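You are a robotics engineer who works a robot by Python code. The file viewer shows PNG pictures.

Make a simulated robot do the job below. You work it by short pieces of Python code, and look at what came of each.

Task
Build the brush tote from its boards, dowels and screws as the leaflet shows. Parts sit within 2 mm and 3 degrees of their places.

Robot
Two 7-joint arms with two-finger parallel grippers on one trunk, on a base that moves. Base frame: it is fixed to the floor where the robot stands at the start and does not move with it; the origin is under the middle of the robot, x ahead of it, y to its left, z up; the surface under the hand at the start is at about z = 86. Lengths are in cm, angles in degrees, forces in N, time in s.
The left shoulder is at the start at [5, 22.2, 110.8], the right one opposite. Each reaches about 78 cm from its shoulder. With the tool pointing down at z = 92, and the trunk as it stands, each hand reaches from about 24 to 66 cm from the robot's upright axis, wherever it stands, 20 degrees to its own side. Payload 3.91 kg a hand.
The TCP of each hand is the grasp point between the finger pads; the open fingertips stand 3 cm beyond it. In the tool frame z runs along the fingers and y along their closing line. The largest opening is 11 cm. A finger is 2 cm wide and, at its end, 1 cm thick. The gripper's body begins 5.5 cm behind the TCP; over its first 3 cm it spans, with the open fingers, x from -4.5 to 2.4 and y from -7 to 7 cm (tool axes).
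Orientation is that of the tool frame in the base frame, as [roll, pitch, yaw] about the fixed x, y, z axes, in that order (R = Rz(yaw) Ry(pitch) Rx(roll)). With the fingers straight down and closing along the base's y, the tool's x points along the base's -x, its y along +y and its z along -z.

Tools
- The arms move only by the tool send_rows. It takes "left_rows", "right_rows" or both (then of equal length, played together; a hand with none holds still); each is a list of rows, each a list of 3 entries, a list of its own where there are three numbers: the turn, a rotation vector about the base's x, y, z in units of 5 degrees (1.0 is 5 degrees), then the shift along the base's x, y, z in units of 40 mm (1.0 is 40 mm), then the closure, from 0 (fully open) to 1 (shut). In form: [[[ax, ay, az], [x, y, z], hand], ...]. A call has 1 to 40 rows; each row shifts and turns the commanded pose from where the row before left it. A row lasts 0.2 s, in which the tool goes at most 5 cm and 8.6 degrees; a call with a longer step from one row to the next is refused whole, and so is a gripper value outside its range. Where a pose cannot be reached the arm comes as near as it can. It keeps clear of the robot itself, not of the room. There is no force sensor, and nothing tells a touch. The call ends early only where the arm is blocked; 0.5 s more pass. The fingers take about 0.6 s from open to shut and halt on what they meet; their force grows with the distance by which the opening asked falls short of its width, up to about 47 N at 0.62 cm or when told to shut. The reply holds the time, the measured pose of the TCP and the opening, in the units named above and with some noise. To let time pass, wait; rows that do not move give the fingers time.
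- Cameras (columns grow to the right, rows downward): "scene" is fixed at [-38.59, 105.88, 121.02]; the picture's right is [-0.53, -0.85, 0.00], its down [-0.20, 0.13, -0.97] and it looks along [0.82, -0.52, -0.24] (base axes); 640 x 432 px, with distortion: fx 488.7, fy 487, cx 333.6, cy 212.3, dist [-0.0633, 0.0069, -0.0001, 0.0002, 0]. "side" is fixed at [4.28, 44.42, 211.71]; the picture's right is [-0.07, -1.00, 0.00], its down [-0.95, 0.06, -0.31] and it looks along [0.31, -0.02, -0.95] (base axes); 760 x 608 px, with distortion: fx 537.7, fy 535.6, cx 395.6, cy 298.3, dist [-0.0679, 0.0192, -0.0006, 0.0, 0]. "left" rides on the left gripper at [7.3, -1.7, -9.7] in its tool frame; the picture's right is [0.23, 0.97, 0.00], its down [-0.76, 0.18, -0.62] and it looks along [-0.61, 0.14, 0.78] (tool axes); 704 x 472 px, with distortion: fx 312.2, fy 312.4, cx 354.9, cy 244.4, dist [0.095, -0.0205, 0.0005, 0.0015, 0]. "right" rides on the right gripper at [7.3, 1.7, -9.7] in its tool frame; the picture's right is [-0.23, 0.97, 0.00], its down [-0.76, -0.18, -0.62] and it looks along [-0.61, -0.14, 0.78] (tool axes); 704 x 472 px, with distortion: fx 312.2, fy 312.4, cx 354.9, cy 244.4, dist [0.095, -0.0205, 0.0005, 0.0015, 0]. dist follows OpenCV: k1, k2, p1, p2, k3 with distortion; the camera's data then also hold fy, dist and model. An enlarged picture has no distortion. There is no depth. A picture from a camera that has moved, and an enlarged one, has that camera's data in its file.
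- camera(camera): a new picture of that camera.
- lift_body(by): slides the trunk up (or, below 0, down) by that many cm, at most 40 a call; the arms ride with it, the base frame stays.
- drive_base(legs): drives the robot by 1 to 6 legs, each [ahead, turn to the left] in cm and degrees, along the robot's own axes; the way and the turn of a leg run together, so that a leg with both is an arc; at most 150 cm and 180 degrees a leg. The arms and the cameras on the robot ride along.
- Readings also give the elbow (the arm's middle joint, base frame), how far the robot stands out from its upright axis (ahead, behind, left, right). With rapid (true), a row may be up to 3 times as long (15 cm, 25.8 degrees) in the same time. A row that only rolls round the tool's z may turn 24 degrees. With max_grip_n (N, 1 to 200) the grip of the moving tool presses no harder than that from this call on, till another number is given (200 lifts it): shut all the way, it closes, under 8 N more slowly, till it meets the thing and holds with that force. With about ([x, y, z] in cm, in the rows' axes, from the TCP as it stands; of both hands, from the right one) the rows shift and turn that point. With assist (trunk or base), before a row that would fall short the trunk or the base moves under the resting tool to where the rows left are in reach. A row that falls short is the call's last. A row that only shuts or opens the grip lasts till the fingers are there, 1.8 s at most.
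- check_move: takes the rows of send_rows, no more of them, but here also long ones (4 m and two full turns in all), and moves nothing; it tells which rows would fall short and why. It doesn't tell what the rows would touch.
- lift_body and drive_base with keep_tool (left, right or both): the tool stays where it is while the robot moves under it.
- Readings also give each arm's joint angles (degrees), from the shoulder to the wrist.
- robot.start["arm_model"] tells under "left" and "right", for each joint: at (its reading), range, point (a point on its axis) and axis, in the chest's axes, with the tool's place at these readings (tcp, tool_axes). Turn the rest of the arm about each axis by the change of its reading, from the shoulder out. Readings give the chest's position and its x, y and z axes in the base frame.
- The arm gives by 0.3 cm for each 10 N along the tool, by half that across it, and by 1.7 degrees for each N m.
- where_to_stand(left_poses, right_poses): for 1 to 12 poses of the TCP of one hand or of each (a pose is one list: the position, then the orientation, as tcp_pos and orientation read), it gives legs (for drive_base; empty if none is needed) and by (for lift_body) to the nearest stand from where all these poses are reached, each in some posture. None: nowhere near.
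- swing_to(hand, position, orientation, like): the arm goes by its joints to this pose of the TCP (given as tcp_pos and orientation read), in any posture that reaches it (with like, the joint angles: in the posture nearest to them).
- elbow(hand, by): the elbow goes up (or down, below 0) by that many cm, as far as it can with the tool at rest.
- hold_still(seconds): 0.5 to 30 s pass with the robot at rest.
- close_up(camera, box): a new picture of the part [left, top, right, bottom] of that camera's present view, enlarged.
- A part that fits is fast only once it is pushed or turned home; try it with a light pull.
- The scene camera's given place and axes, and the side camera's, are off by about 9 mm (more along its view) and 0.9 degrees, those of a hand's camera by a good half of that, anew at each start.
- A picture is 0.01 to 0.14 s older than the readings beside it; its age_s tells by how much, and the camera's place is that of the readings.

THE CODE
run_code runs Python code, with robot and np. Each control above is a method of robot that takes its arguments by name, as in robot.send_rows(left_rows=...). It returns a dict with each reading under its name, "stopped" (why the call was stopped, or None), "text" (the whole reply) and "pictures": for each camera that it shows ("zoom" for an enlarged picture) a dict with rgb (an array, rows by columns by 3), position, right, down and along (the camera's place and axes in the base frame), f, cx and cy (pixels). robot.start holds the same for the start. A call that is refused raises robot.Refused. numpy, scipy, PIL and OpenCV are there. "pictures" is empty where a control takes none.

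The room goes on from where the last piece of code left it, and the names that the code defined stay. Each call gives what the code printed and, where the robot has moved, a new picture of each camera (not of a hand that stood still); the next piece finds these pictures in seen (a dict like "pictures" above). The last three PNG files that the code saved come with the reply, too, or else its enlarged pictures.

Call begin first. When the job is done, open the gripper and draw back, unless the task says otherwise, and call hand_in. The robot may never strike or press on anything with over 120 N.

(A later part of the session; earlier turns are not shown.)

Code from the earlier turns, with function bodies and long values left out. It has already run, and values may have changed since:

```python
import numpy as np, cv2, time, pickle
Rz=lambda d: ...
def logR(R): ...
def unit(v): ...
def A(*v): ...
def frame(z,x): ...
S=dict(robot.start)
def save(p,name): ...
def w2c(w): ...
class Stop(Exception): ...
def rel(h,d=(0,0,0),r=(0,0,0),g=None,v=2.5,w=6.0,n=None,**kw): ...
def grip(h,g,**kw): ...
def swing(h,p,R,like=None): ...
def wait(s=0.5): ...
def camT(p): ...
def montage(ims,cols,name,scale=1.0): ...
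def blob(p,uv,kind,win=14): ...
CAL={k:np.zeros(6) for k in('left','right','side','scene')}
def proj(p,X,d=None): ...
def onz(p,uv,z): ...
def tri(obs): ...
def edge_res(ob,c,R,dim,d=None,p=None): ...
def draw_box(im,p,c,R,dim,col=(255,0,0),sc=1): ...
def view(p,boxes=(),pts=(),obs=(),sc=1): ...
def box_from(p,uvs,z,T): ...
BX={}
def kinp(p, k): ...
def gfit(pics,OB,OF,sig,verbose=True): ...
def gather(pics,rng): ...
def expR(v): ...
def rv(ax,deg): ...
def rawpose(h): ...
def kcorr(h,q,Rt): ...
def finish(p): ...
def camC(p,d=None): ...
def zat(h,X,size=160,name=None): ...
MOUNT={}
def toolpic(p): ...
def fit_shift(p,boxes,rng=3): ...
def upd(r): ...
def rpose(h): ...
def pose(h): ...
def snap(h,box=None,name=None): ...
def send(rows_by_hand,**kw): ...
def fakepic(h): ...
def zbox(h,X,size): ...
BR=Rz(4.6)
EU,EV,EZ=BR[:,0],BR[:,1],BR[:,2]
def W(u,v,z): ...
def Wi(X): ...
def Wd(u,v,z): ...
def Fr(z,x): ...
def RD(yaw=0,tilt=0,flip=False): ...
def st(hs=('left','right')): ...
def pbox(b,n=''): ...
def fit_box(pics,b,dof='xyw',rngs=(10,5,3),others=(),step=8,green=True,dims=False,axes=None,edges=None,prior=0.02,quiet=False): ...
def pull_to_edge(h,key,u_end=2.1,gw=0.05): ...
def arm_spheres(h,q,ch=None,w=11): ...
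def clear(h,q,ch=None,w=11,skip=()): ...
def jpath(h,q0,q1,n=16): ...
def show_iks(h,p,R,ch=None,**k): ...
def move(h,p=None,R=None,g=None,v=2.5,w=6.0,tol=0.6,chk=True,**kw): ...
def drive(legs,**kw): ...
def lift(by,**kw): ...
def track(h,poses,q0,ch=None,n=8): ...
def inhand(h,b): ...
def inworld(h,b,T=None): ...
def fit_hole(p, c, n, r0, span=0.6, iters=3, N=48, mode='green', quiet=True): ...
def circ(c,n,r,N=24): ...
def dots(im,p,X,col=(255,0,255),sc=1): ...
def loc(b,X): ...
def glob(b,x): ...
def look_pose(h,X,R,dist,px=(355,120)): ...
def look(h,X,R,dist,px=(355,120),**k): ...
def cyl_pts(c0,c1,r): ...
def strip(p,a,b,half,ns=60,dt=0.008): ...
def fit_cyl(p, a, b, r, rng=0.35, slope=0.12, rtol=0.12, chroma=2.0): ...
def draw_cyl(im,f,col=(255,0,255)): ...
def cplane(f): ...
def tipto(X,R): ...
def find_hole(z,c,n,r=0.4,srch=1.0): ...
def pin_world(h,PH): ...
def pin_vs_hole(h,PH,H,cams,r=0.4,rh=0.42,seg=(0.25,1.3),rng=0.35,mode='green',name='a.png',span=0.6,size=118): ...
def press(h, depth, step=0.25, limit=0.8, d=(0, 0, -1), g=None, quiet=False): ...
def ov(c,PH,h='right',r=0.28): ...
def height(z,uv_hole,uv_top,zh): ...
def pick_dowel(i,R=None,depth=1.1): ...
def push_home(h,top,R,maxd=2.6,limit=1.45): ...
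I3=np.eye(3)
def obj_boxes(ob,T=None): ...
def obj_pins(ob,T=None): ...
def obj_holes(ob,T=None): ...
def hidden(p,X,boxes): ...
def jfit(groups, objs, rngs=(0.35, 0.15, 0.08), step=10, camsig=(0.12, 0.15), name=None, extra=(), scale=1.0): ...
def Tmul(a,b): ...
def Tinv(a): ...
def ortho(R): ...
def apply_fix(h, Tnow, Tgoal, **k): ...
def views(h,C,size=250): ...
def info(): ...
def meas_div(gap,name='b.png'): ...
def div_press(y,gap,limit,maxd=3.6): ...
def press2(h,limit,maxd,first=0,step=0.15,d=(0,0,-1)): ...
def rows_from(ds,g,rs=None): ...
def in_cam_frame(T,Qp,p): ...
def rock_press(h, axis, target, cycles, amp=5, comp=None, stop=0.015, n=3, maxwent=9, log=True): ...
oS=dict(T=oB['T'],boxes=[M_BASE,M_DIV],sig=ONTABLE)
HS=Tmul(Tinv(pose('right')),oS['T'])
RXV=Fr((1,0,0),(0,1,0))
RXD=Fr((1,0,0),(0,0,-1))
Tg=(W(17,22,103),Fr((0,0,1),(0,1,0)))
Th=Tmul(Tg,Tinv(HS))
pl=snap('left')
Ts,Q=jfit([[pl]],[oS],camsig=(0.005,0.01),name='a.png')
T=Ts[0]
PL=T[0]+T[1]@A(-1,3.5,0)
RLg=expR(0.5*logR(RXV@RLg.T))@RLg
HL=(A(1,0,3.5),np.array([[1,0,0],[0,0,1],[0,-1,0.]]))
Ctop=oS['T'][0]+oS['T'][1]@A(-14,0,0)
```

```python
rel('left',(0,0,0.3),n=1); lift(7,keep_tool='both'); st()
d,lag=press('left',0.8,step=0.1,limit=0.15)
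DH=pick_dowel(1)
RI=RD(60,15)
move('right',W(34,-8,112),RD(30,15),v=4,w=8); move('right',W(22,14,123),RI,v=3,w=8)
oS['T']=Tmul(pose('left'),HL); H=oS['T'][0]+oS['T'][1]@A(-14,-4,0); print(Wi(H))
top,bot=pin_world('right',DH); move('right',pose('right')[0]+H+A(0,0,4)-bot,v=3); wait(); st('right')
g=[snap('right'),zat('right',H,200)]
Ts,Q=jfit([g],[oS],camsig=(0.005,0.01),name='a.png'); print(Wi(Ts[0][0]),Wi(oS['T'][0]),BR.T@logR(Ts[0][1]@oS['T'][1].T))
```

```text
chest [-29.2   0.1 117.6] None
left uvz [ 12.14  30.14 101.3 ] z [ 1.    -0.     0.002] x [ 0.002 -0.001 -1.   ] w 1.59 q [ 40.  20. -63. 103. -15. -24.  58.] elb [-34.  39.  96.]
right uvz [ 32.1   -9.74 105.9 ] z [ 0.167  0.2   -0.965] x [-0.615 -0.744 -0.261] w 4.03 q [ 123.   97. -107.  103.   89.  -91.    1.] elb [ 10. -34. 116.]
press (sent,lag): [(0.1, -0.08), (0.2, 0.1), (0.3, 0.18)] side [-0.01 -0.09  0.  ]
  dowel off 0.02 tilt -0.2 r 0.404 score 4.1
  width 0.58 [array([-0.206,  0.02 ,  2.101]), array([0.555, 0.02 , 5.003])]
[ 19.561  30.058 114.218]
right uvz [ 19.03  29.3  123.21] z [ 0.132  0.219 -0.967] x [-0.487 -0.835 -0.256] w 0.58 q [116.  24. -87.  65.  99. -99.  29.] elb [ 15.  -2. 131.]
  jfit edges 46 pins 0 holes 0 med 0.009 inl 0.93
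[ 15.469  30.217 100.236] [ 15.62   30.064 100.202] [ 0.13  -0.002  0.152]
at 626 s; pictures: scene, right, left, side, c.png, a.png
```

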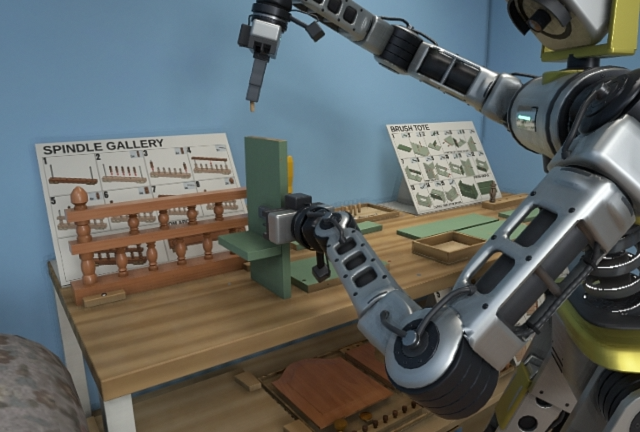

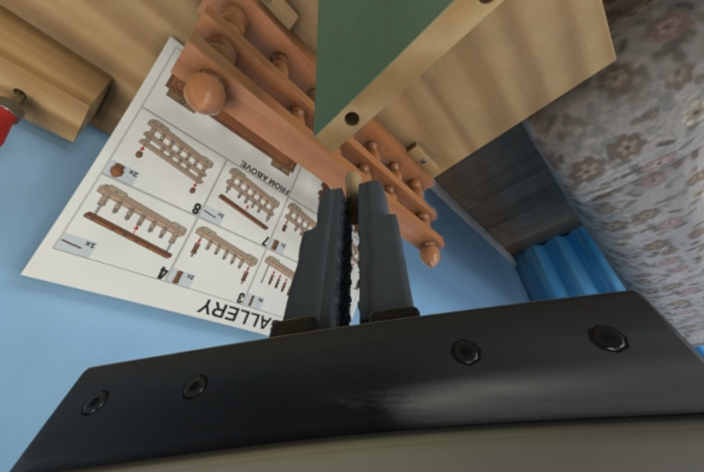

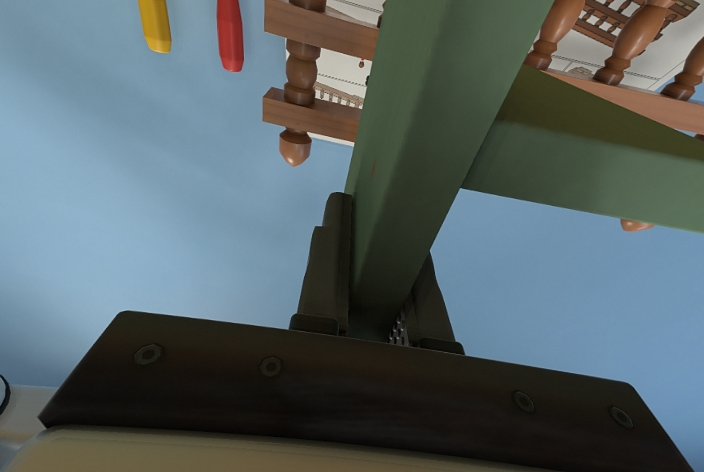

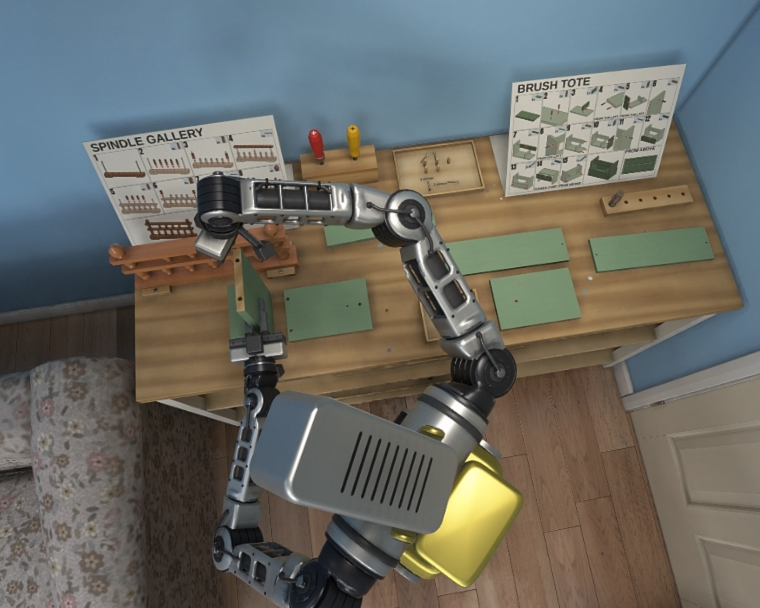

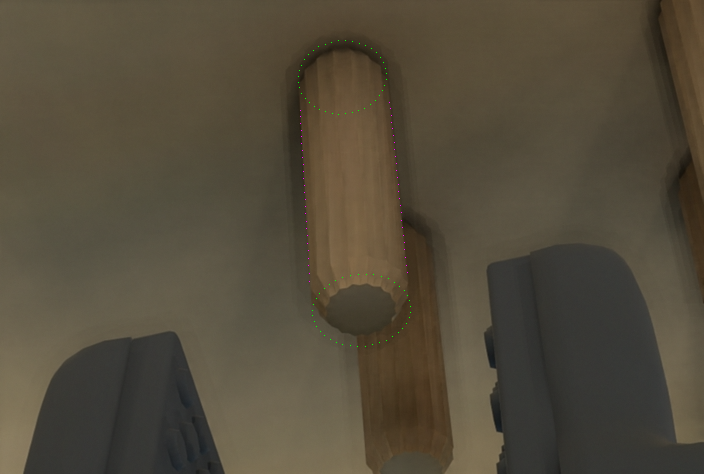

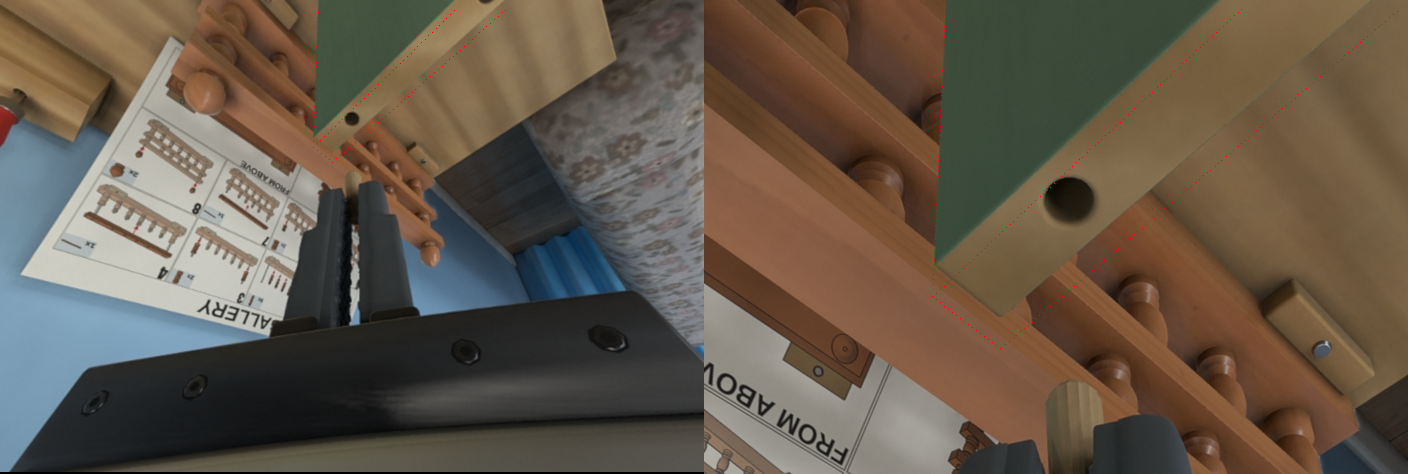

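```python
R2=RD(5,15); P,R=pose('right'); Pn=H+A(0,0,4)-R2@DH[1]
move('right',Pn,R2,w=8); wait(); st('right'); g2=[snap('right'),zat('right',H,200)]
oS['sig']=A(.5,.5,.5,1.5,1.5,1.5)
Ts,Q=jfit([g,g2],[oS],rngs=(0.8,0.3,0.1),camsig=(0.05,0.05),name='a.png'); print(Wi(Ts[0][0]),Wi(oS['T'][0]),BR.T@logR(Ts[0][1]@oS['T'][1].T))
print('hole',Wi(Ts[0][0]+Ts[0][1]@A(-14,-4,0)))
h1=find_hole(g[1],H,EZ,0.435,srch=0.8); 
ob=[]
for z in(g[1],g2[1]):
    uv=blob(z,proj(z,H)[0],'dark',70); f=fit_hole(z,onz(z,uv,H[2])[0],EZ,0.435,mode='lum'); print(Wi(f[0]),f[1:]); ob.append((z,proj(z,f[0])[0]))
print(Wi(tri(ob)[0]),tri(ob)[1])
```

```text
right uvz [ 18.88  29.98 123.42] z [ 0.26   0.025 -0.965] x [-0.961 -0.087 -0.261] w 0.58 q [ 120.   14.  -95.   56.   98. -105.   80.] elb [ 12.   2. 132.]
  jfit edges 306 pins 0 holes 4 med 0.017 inl 0.91
[15.359 29.992 99.549] [ 15.62   30.064 100.202] [-0.359  0.242 -0.235]
hole [ 19.359  30.058 113.549]
[ 19.005  29.781 114.218] (np.float64(0.4032849144666722), 0.0010040093314321874, 1.0)
[ 19.036  30.041 114.218] (np.float64(0.4068642847362187), 0.004911258858832396, 1.0)
[ 19.22   30.003 113.817] [0.054 0.054]
at 629 s; pictures: scene, right, left, side, a.png
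```

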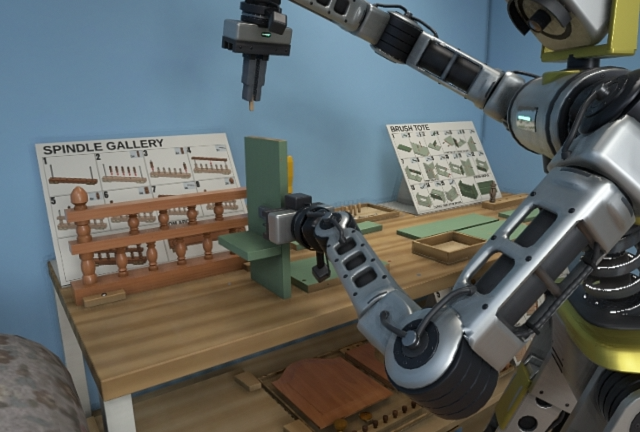

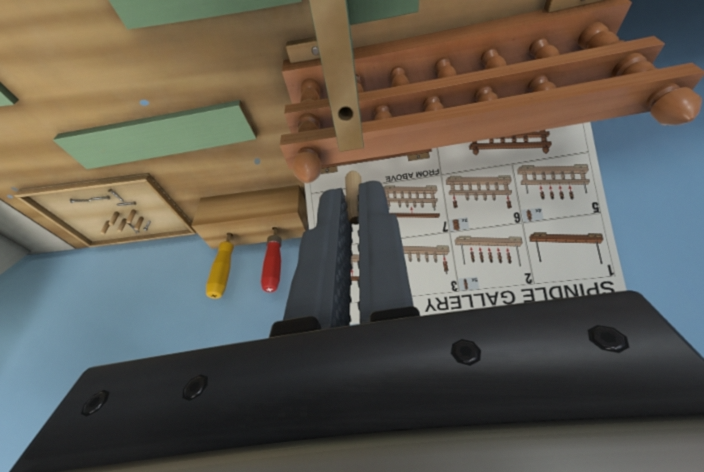

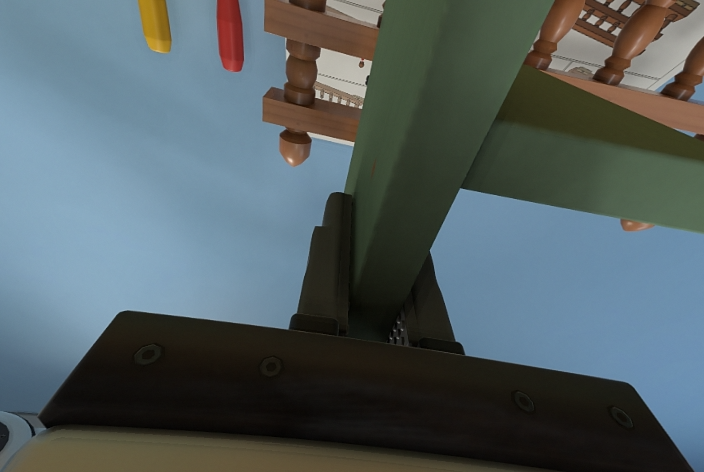

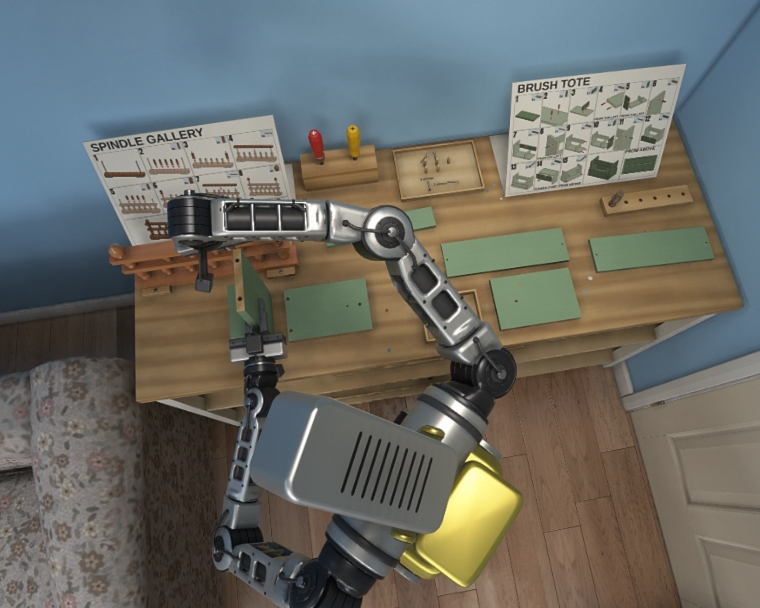

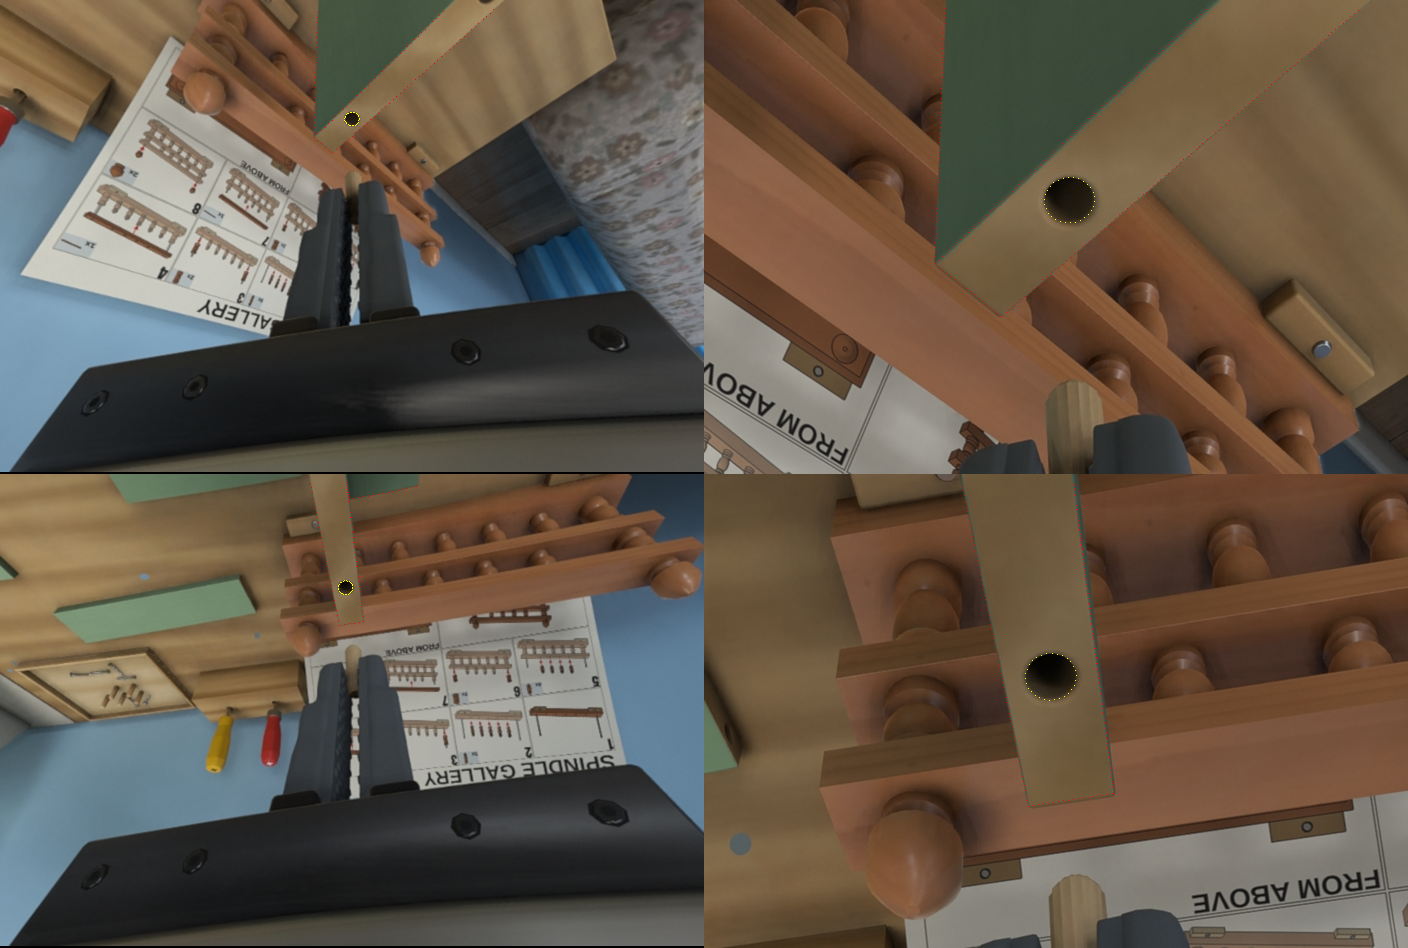

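```python
oS['T']=Ts[0]; H=Ts[0][0]+Ts[0][1]@A(-14,-4,0); H=H+A(0,0,0.1)
move('right',H+A(0,0,1.0)-RI@DH[1],RI,v=1.5,w=8); wait()
zs=snap('scene',[180,100,480,302]); zs2=snap('scene',[215,100,322,172])
bxs=obj_boxes(oS)+[BX['endA'],BX['handle']]
montage([view(zs,bxs),view(zs2,bxs)],2,'a.png')
```

```text
at 631 s; pictures: scene, right, left, side, a.png
```

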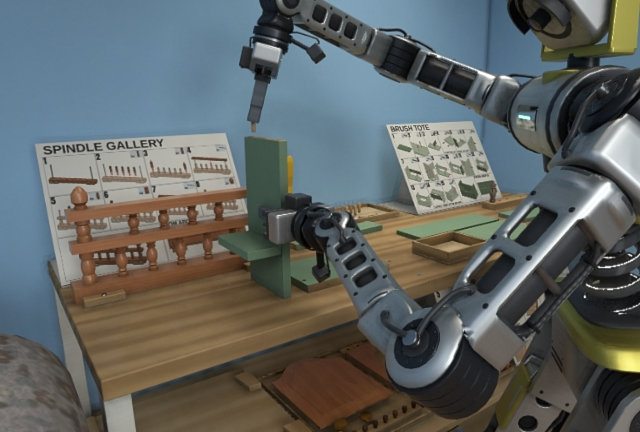

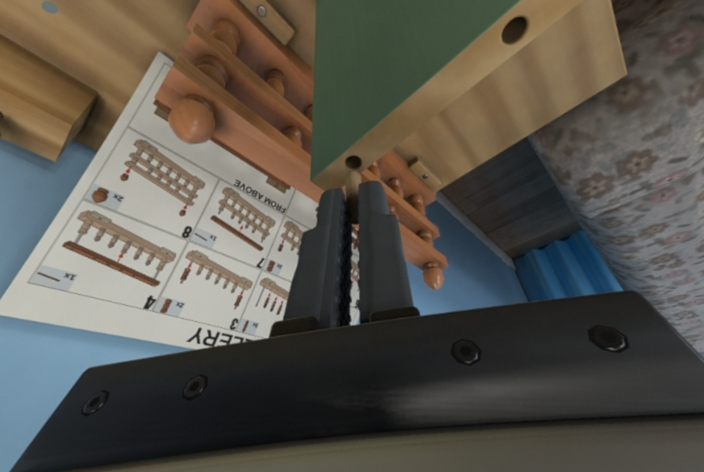

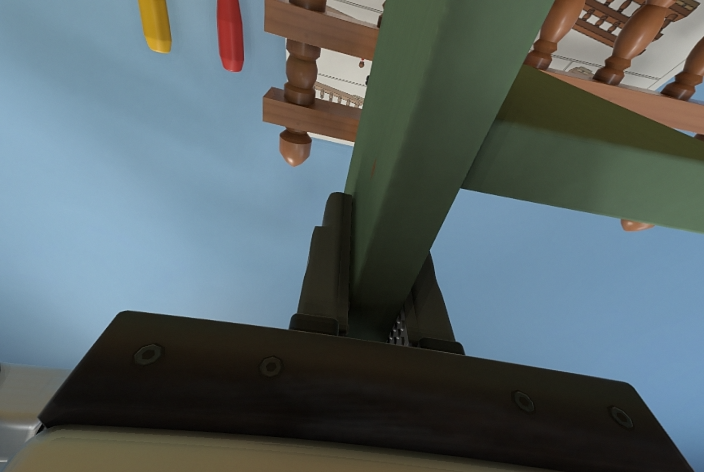

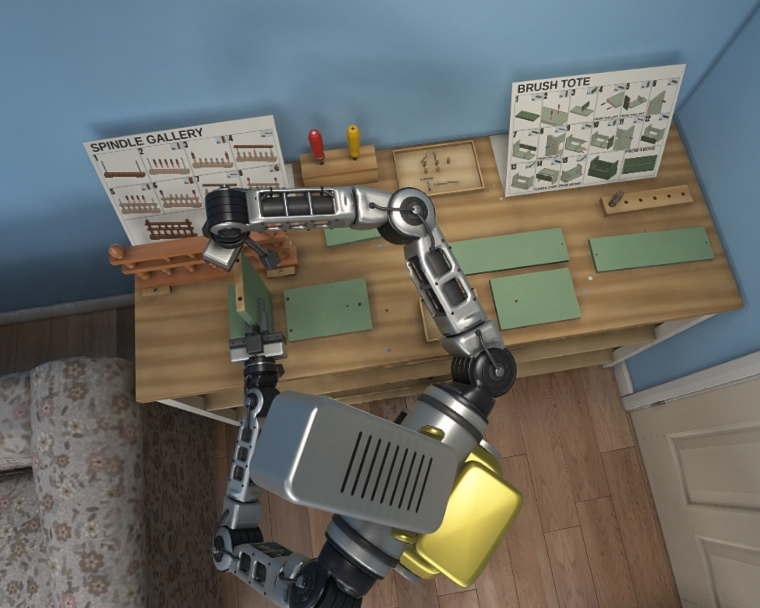

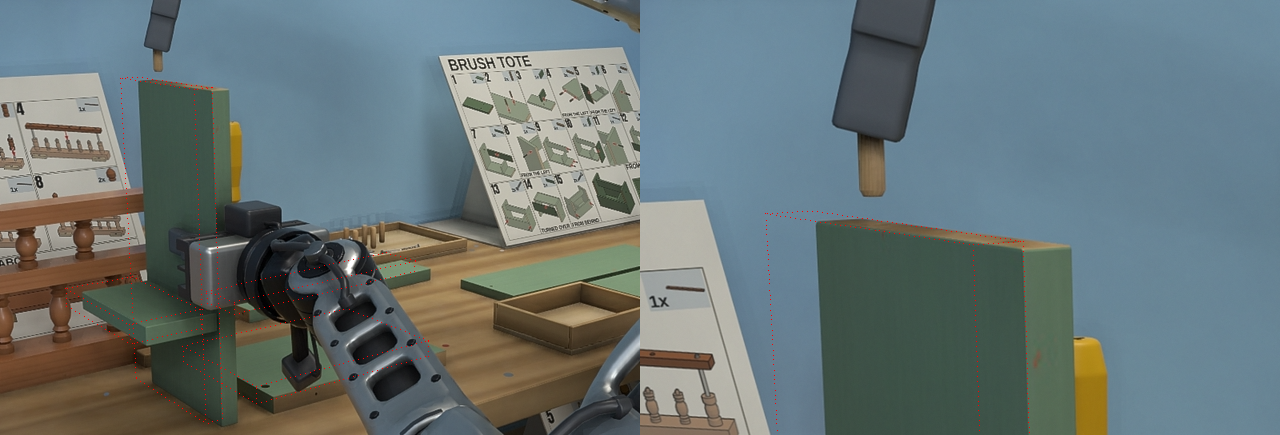

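```python
CAL['scene']=A(0,0,0,0.18,-1.0,0); finish(zs); finish(zs2)
FIX=np.ones(6)*1e-3
oS2=dict(oS,T=Tmul(pose('left'),HL),sig=FIX,holes=[])
oX=dict(T=(np.zeros(3),I3),boxes=[BX['endA'],BX['slat1']],sig=FIX)
Ts,Q=jfit([[zs,zs2]],[oS2,oX],rngs=(0.6,0.3,0.15),camsig=(0.8,0.8),name='b.png')
q=Q[0][0]; o,R=camT(zs); CAL['scene']=np.r_[R.T@(q['o']-o),logR(R.T@q['R'])]; print(CAL['scene'])
def dowel_vs(oS,hl,DH,cams=('right','scene'),name='a.png',rngs=(0.5,0.2,0.08)):
    H=oS['T'][0]+oS['T'][1]@hl; gs=[]
    for c in cams: gs.append([zat(c,H+A(0,0,0.6),170 if c in MOUNT else 107)])
    top,bot=pin_world('right',DH); d=unit(top-bot)
    oP=dict(T=(bot,frame(d,EU)),boxes=[],pins=[(A(0,0,0.3),A(0,0,1.5),0.4)],sig=A(.3,.3,.01,.01,.01,.01))
    Ts,Q=jfit(gs,[dict(oS,sig=A(.2,.2,.2,.3,.3,.3)),oP],rngs=rngs,camsig=(0.15,0.05),name=name)
    s=Ts[0][0]+Ts[0][1]@hl-Ts[1][0]; print('  hole - dowel',(BR.T@s).round(3)); return s,Ts
s,Ts=dowel_vs(oS,A(-14,-4,0),DH)
```

```text
jfit edges 188 pins 0 holes 0 med 0.011 inl 0.84
[-0.787  0.821 -1.357  0.705 -0.384  0.301]
  jfit edges 167 pins 1 holes 1 med 0.008 inl 0.93
  hole - dowel [ 0.006 -0.012 -0.89 ]
at 631 s; pictures: b.png, a.png
```

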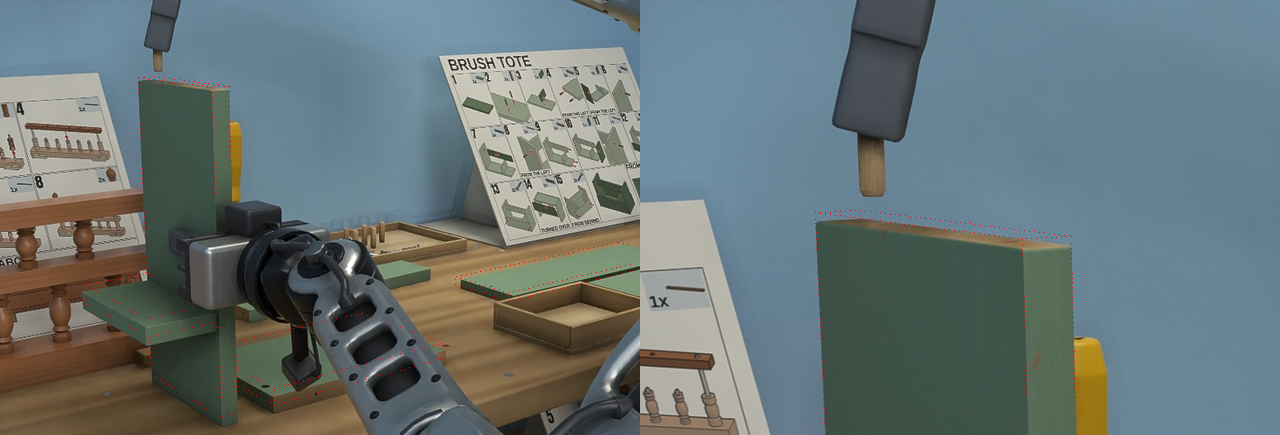

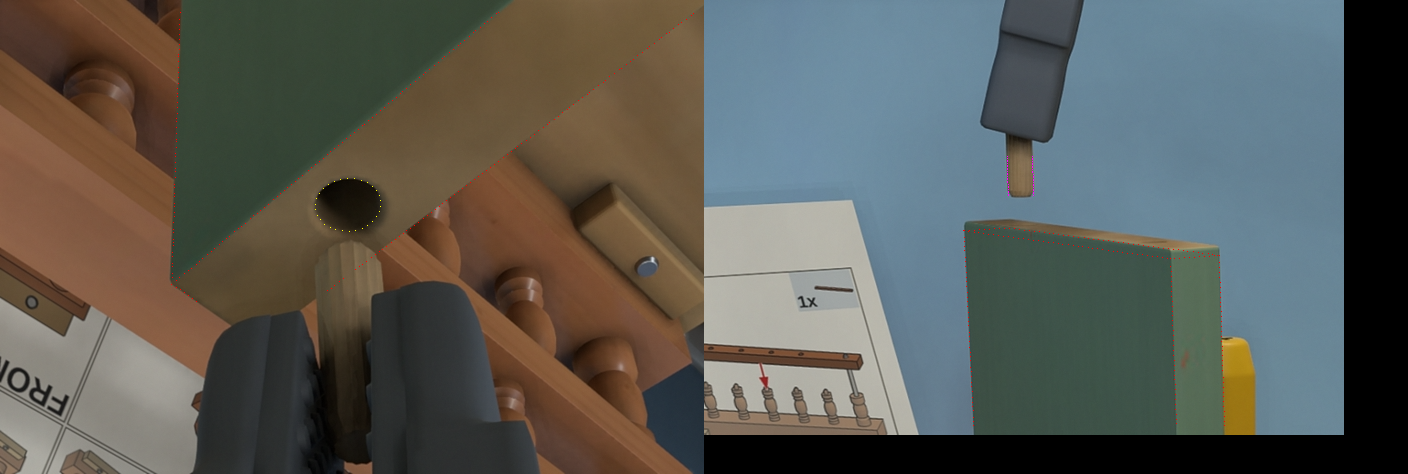

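```python
H=Ts[0][0]+Ts[0][1]@A(-14,-4,0)
rel('right',(0,0,-0.5),n=2)
d,lag=press('right',2.4,step=0.3,limit=0.75)
top,bot=pin_world('right',DH); print('depth',H[2]-bot[2])
zs=zat('scene',H+A(0,0,0.6),107,'a.png')
```

```text
press (sent,lag): [(0.3, -0.17), (0.6, 0.08), (0.9, 0.4), (1.2, 0.33), (1.5, 0.58), (1.8, 0.64), (2.1, 0.94)] side [-0.24 -0.11  0.  ]
depth 0.730114272691722
at 636 s; pictures: scene, right, left, side, a.png
```

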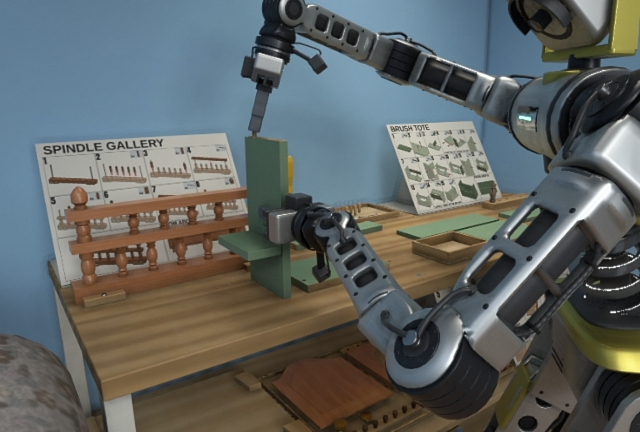

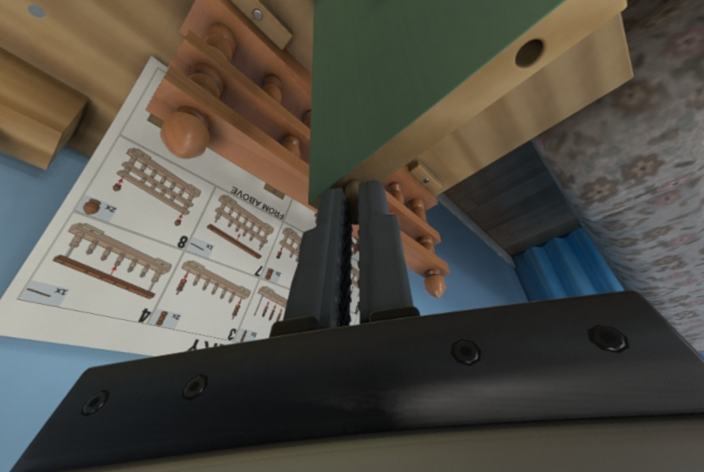

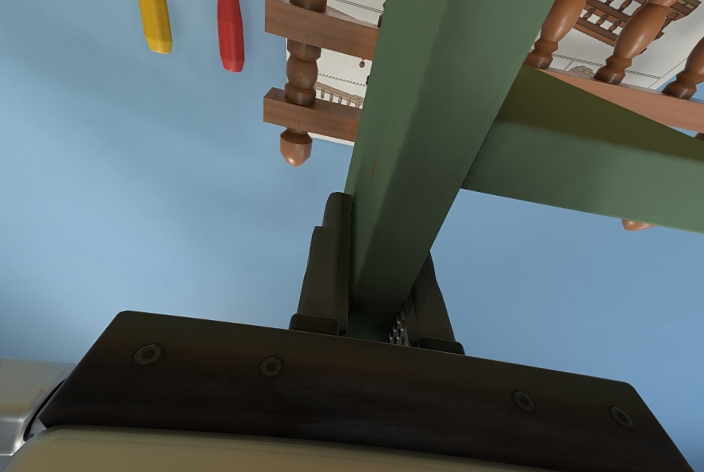

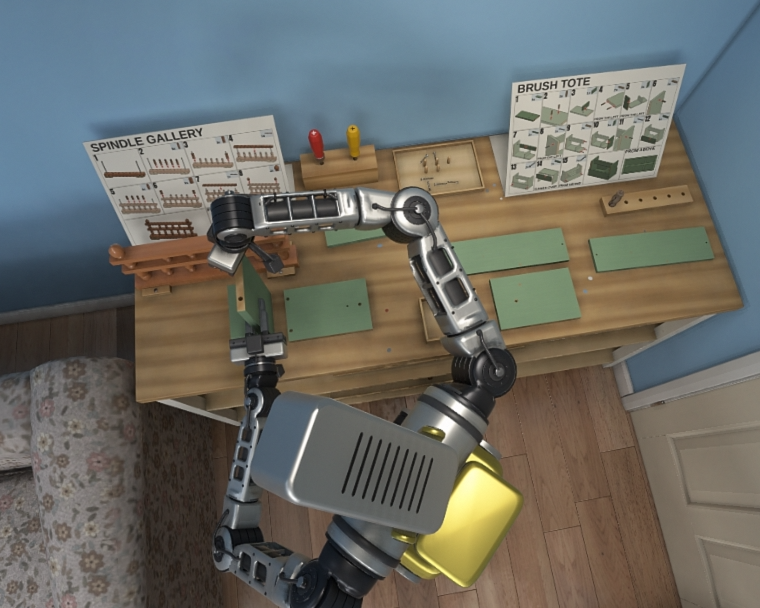

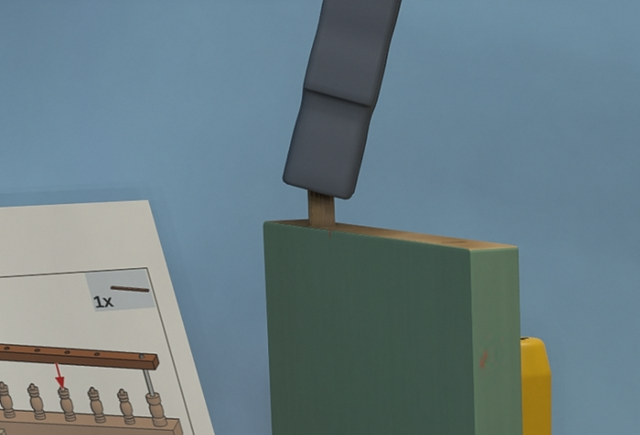

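```python
rel('right',(0,0,lag),v=0.6); grip('right',w2c(2.2)); rel('right',(0,0,2.5),v=1.5)
def heading(): return Rz(S['robot x, y, heading'][2])[:,0]
def push_home(h,top,R,limit=2.5,maxd=5.5,step=0.3,still=3):
    move(h,tipto(top+A(0,0,1.3),R),R,v=1.5); grip(h,1.0)
    move(h,tipto(top+A(0,0,0.4),R),R,v=0.5); snap(h)
    z0=pose(h)[0][2]; sent=0; side=np.zeros(3); comp=heading()*0.12; log=[]; went=0
    while sent<maxd and sent-went<limit:
        s=min(step,limit+0.05-(sent-went)); s2=comp*max(0,sent-went+s*0.5)-side; r=rel(h,-EZ*s+s2,n=1); sent+=s; side+=s2; went=z0-pose(h)[0][2]; log.append((round(float(went),2),round(float(sent-went),2)))
        if r['stopped']: raise Stop('blocked')
    print('(went,lag)',log); tz=pose(h)[0][2]-3
    rel(h,EZ*(sent-went)-side,v=0.7); rel(h,(0,0,2.0),v=1); return tz
RV=RD(60,3)
tz=push_home('right',H+A(0,0,2.25),RV); print(tz-H[2]); st('right')
zs=zat('scene',H+A(0,0,0.6),107); grip('right',w2c(2.2)); zr=zat('right',H+A(0,0,0.6),118); montage([zs,zr],2,'a.png')
```

```text
(went,lag) [(0.31, -0.01), (0.32, 0.28), (0.33, 0.57), (0.22, 0.98), (0.41, 1.09), (0.59, 1.21), (0.66, 1.44), (0.91, 1.49), (0.87, 1.83), (1.11, 1.89), (1.11, 2.19), (1.33, 2.27), (1.38, 2.5)]
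1.380522670801696
right uvz [ 19.18  29.85 119.94] z [ 0.032  0.047 -0.998] x [-0.502 -0.863 -0.057] w 0.01 q [ 113.   16.  -90.   52.  102. -106.   22.] elb [ 13.   2. 130.]
at 649 s; pictures: scene, right, left, side, a.png
```

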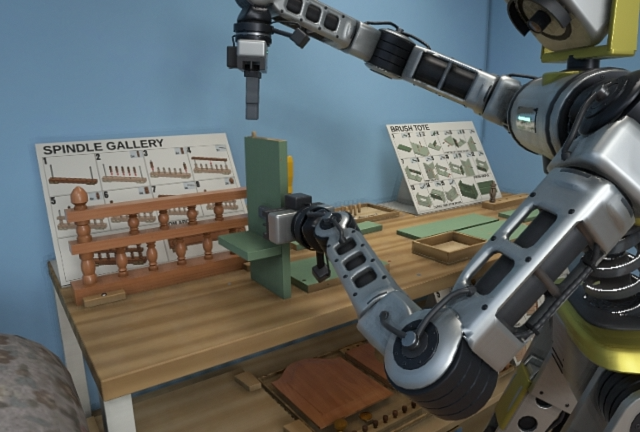

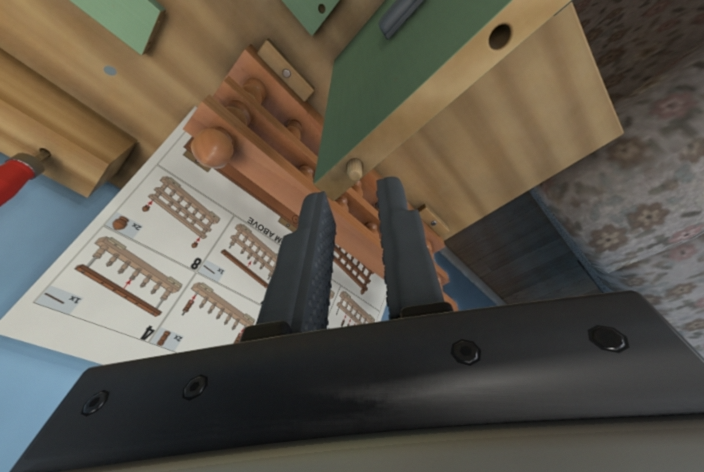

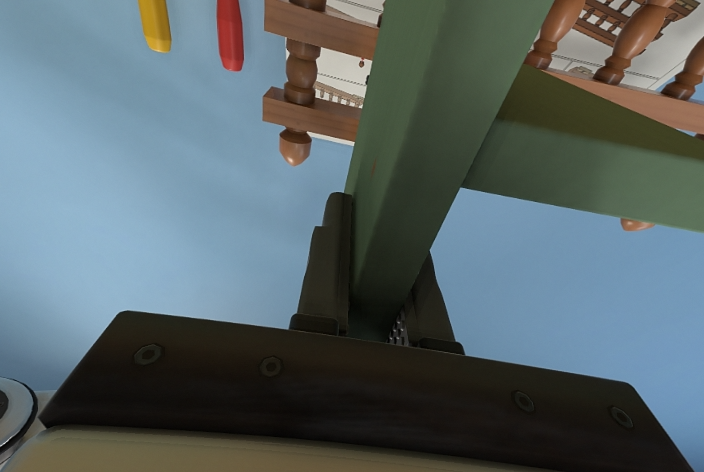

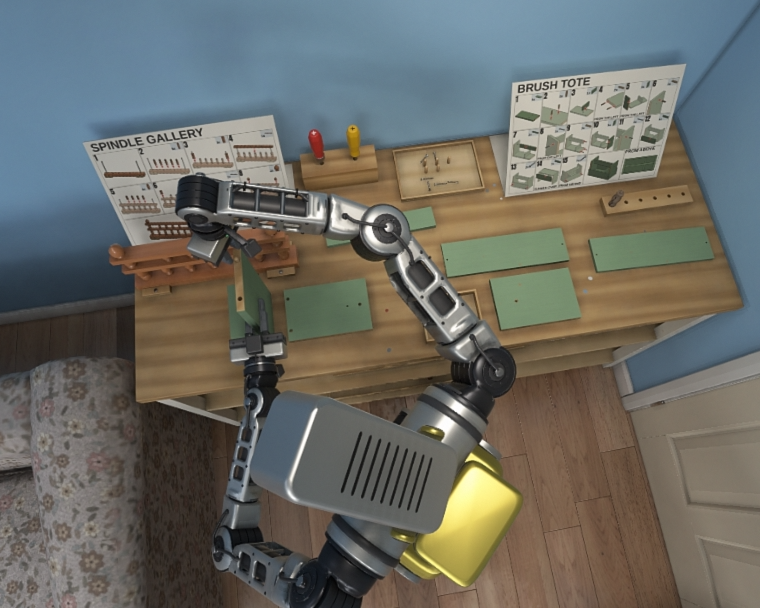

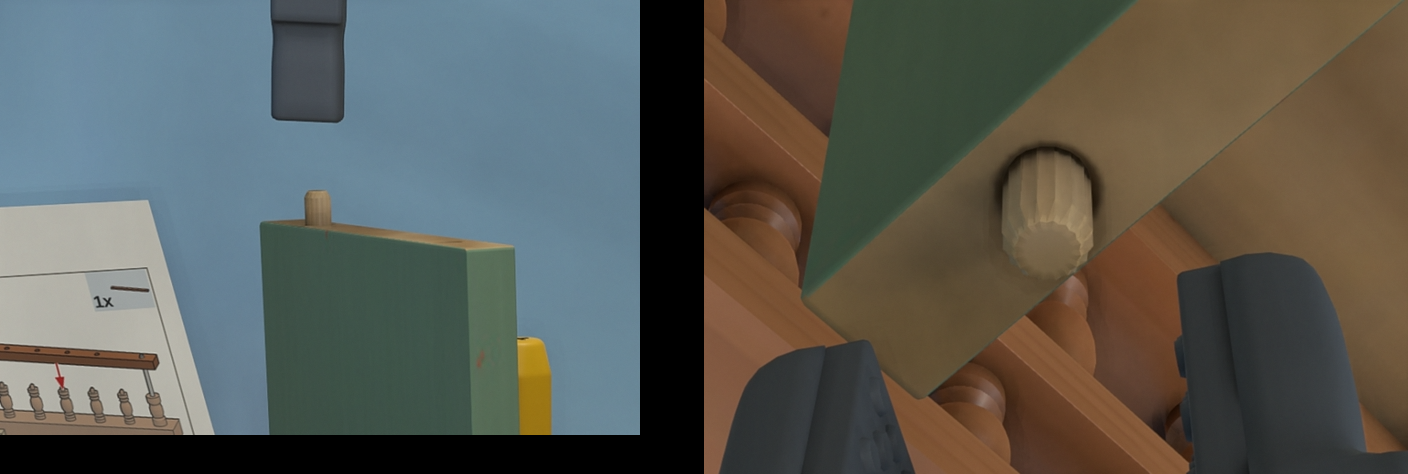

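```python
print(height(zr,(345,187),(345,251),H[2]+0.2))
tz=push_home('right',H+A(0,0,1.45),RV,limit=2.85); print(tz-H[2])
zs2=zat('scene',H+A(0,0,0.6),107); grip('right',w2c(2.2)); zr=zat('right',H+A(0,0,0.6),118)
cr=lambda z:cv2.resize(np.asarray(z['rgb'])[160:260,250:390],None,fx=4,fy=4,interpolation=cv2.INTER_CUBIC)
montage([cr(zs),cr(zs2),zr],3,'a.png')
```

```text
1.1378925849986246
(went,lag) [(0.26, 0.04), (0.58, 0.02), (0.58, 0.32), (0.48, 0.72), (0.49, 1.01), (0.5, 1.3), (0.5, 1.6), (0.51, 1.89), (0.51, 2.19), (0.52, 2.48), (0.67, 2.63), (0.69, 2.88)]
1.1902626269407648
at 661 s; pictures: scene, right, left, side
```

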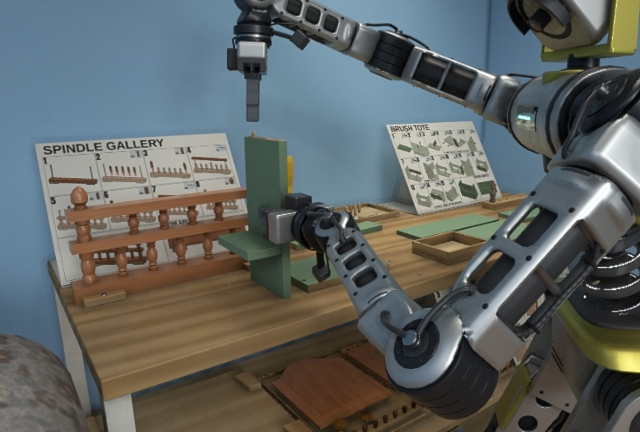

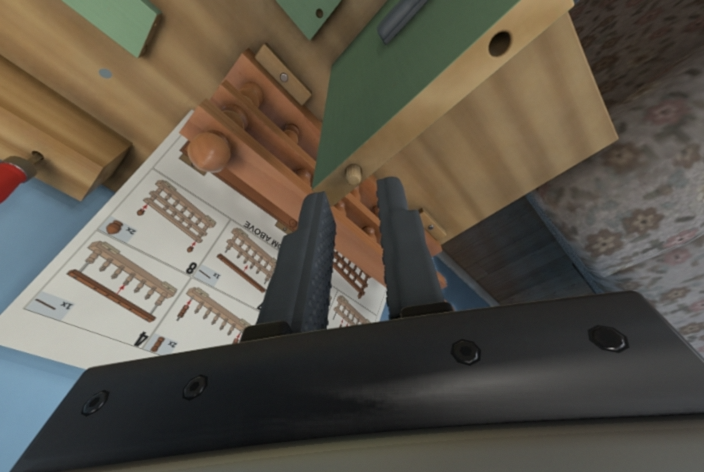

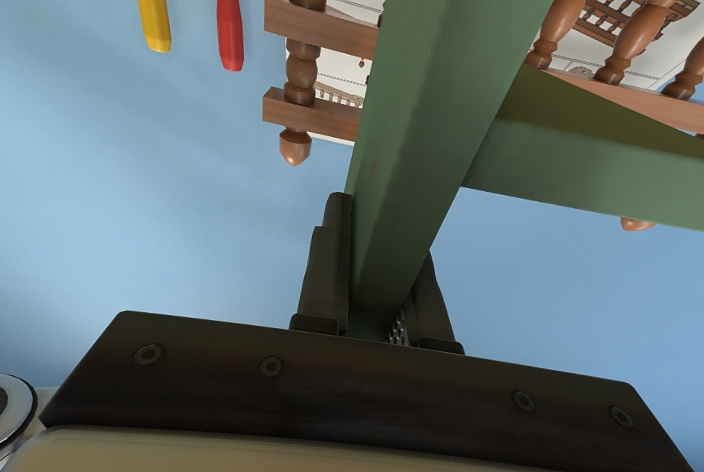

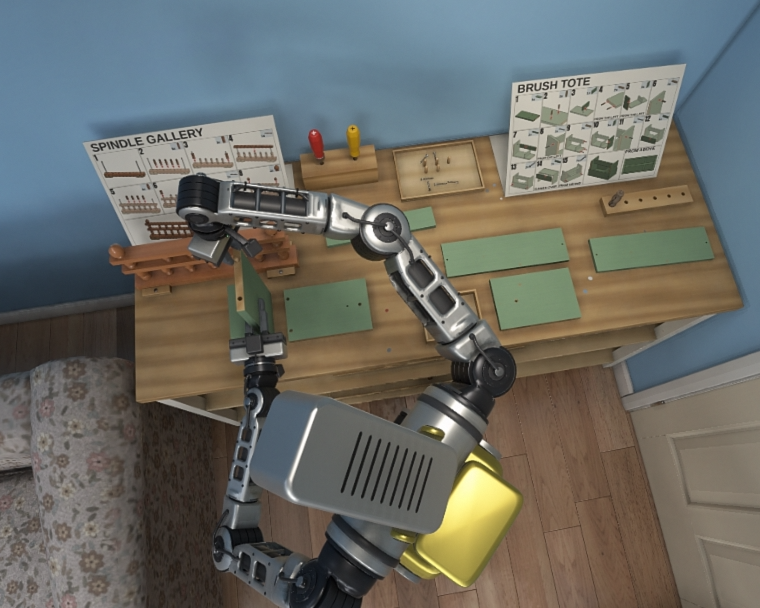

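```python
montage([cr(zs),cr(zs2)],2,'b.png'); save(zr,'c.png')
```

```text
at 661 s; pictures: b.png, c.png
```

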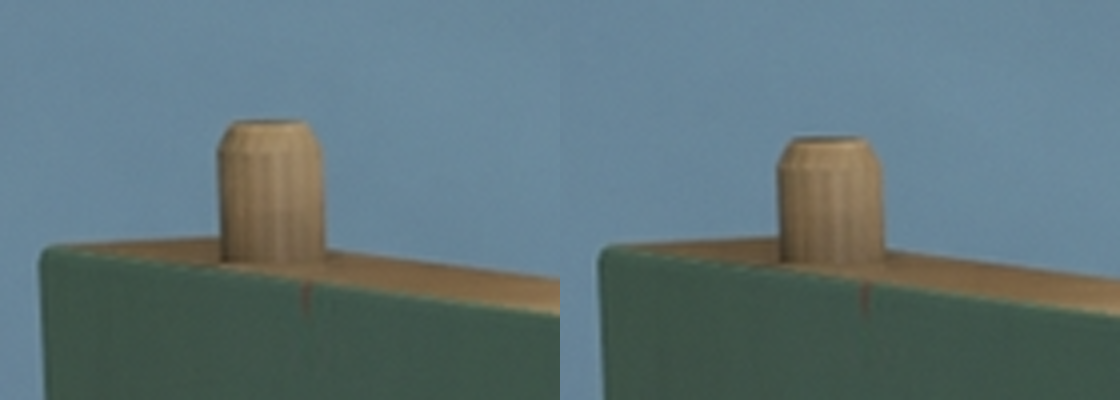

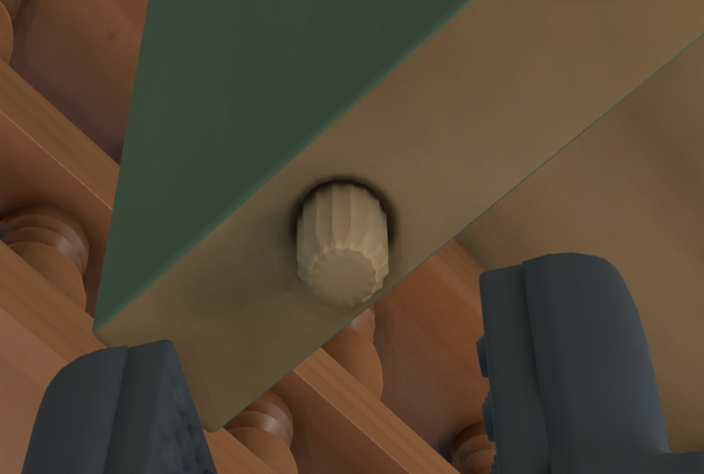

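```python
CAL['scene'][3]+=0.13
def to_tray():
    move('right',W(22,12,123),RD(50,15),v=3,w=8); move('right',W(34,-8,112),RD(30,15),v=4,w=8)
def from_tray():
    move('right',W(34,-8,112),RD(30,15),v=4,w=8); move('right',W(22,12,124),RI,v=3,w=8)
oS['T']=Ts[0]; oS['pins']=[]
to_tray(); DH=pick_dowel(4); from_tray()
hl=A(-14,4,0); H=oS['T'][0]+oS['T'][1]@hl
move('right',H+A(0,0,4)-RI@DH[1],RI,v=3); move('right',H+A(0,0,1.1)-RI@DH[1],RI,v=1.5); wait(); st('right')
def dowel_vs(oS,hl,DH,cams=('right','scene'),name='a.png',rngs=(0.5,0.2,0.08)):
    H=oS['T'][0]+oS['T'][1]@hl; gs=[]
    for c in cams: gs.append([zat(c,H+A(0,0,0.6),170 if c in MOUNT else 107)])
    top,bot=pin_world('right',DH); d=unit(top-bot)
    Ts,Q=jfit(gs,[dict(oS,sig=A(.2,.2,.2,.3,.3,.3))],rngs=rngs,camsig=(0.15,0.05))
    H=Ts[0][0]+Ts[0][1]@hl; N=[];E=[];ims=[]
    for g,q in zip(gs,Q):
        z=g[0]; q=q[0]; dR=z['R']@q['R'].T; Hc=z['o']+dR@(H-q['o'])   # the hole as this camera has it
        if z['cam']=='right': Hr=Hc; b0=bot
        else: b0=bot+Hc-Hr
        f=fit_cyl(z,b0+d*0.35,b0+d*1.3,0.4,rng=0.35); b=f['a']-unit(f['b']-f['a'])*0.35; n=unit(np.cross(EZ,b-z['o'])); N.append(n[:2]); E.append((Hc-b)@n)
        print('  %s off %.3f tilt %.1f r %.3f score %.1f'%(z['cam'],E[-1],f['tilt'],f['r'],f['score']))
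        im=draw_cyl(view(q,obj_boxes(oS,Ts[0])),f); dots(im,z,circ(Hc,EZ,0.42,40),(255,255,0)); ims.append(im)
    montage(ims,2,name); s=np.linalg.lstsq(np.array(N),np.array(E),rcond=None)[0]; s=A(s[0],s[1],Hr[2]-bot[2]); print('  hole - dowel',(BR.T@s).round(3)); return s,Hr
s,H=dowel_vs(oS,hl,DH)
```

```text
dowel off -0.04 tilt -0.2 r 0.405 score 3.5
  width 0.61 [array([-0.284,  0.02 ,  2.074]), array([0.484, 0.02 , 4.974])]
right uvz [ 10.98  29.36 119.71] z [ 0.127  0.224 -0.966] x [-0.483 -0.837 -0.258] w 0.61 q [112.  24. -83.  84.  98. -98.  46.] elb [ 15.  -1. 129.]
  jfit edges 181 pins 0 holes 1 med 0.006 inl 0.94
  right off 0.393 tilt 0.7 r 0.395 score 2.3
  scene off 0.036 tilt 0.0 r 0.397 score 6.5
  hole - dowel [-0.323  0.227 -1.168]
at 680 s; pictures: scene, right, left, side, c.png, a.png
```

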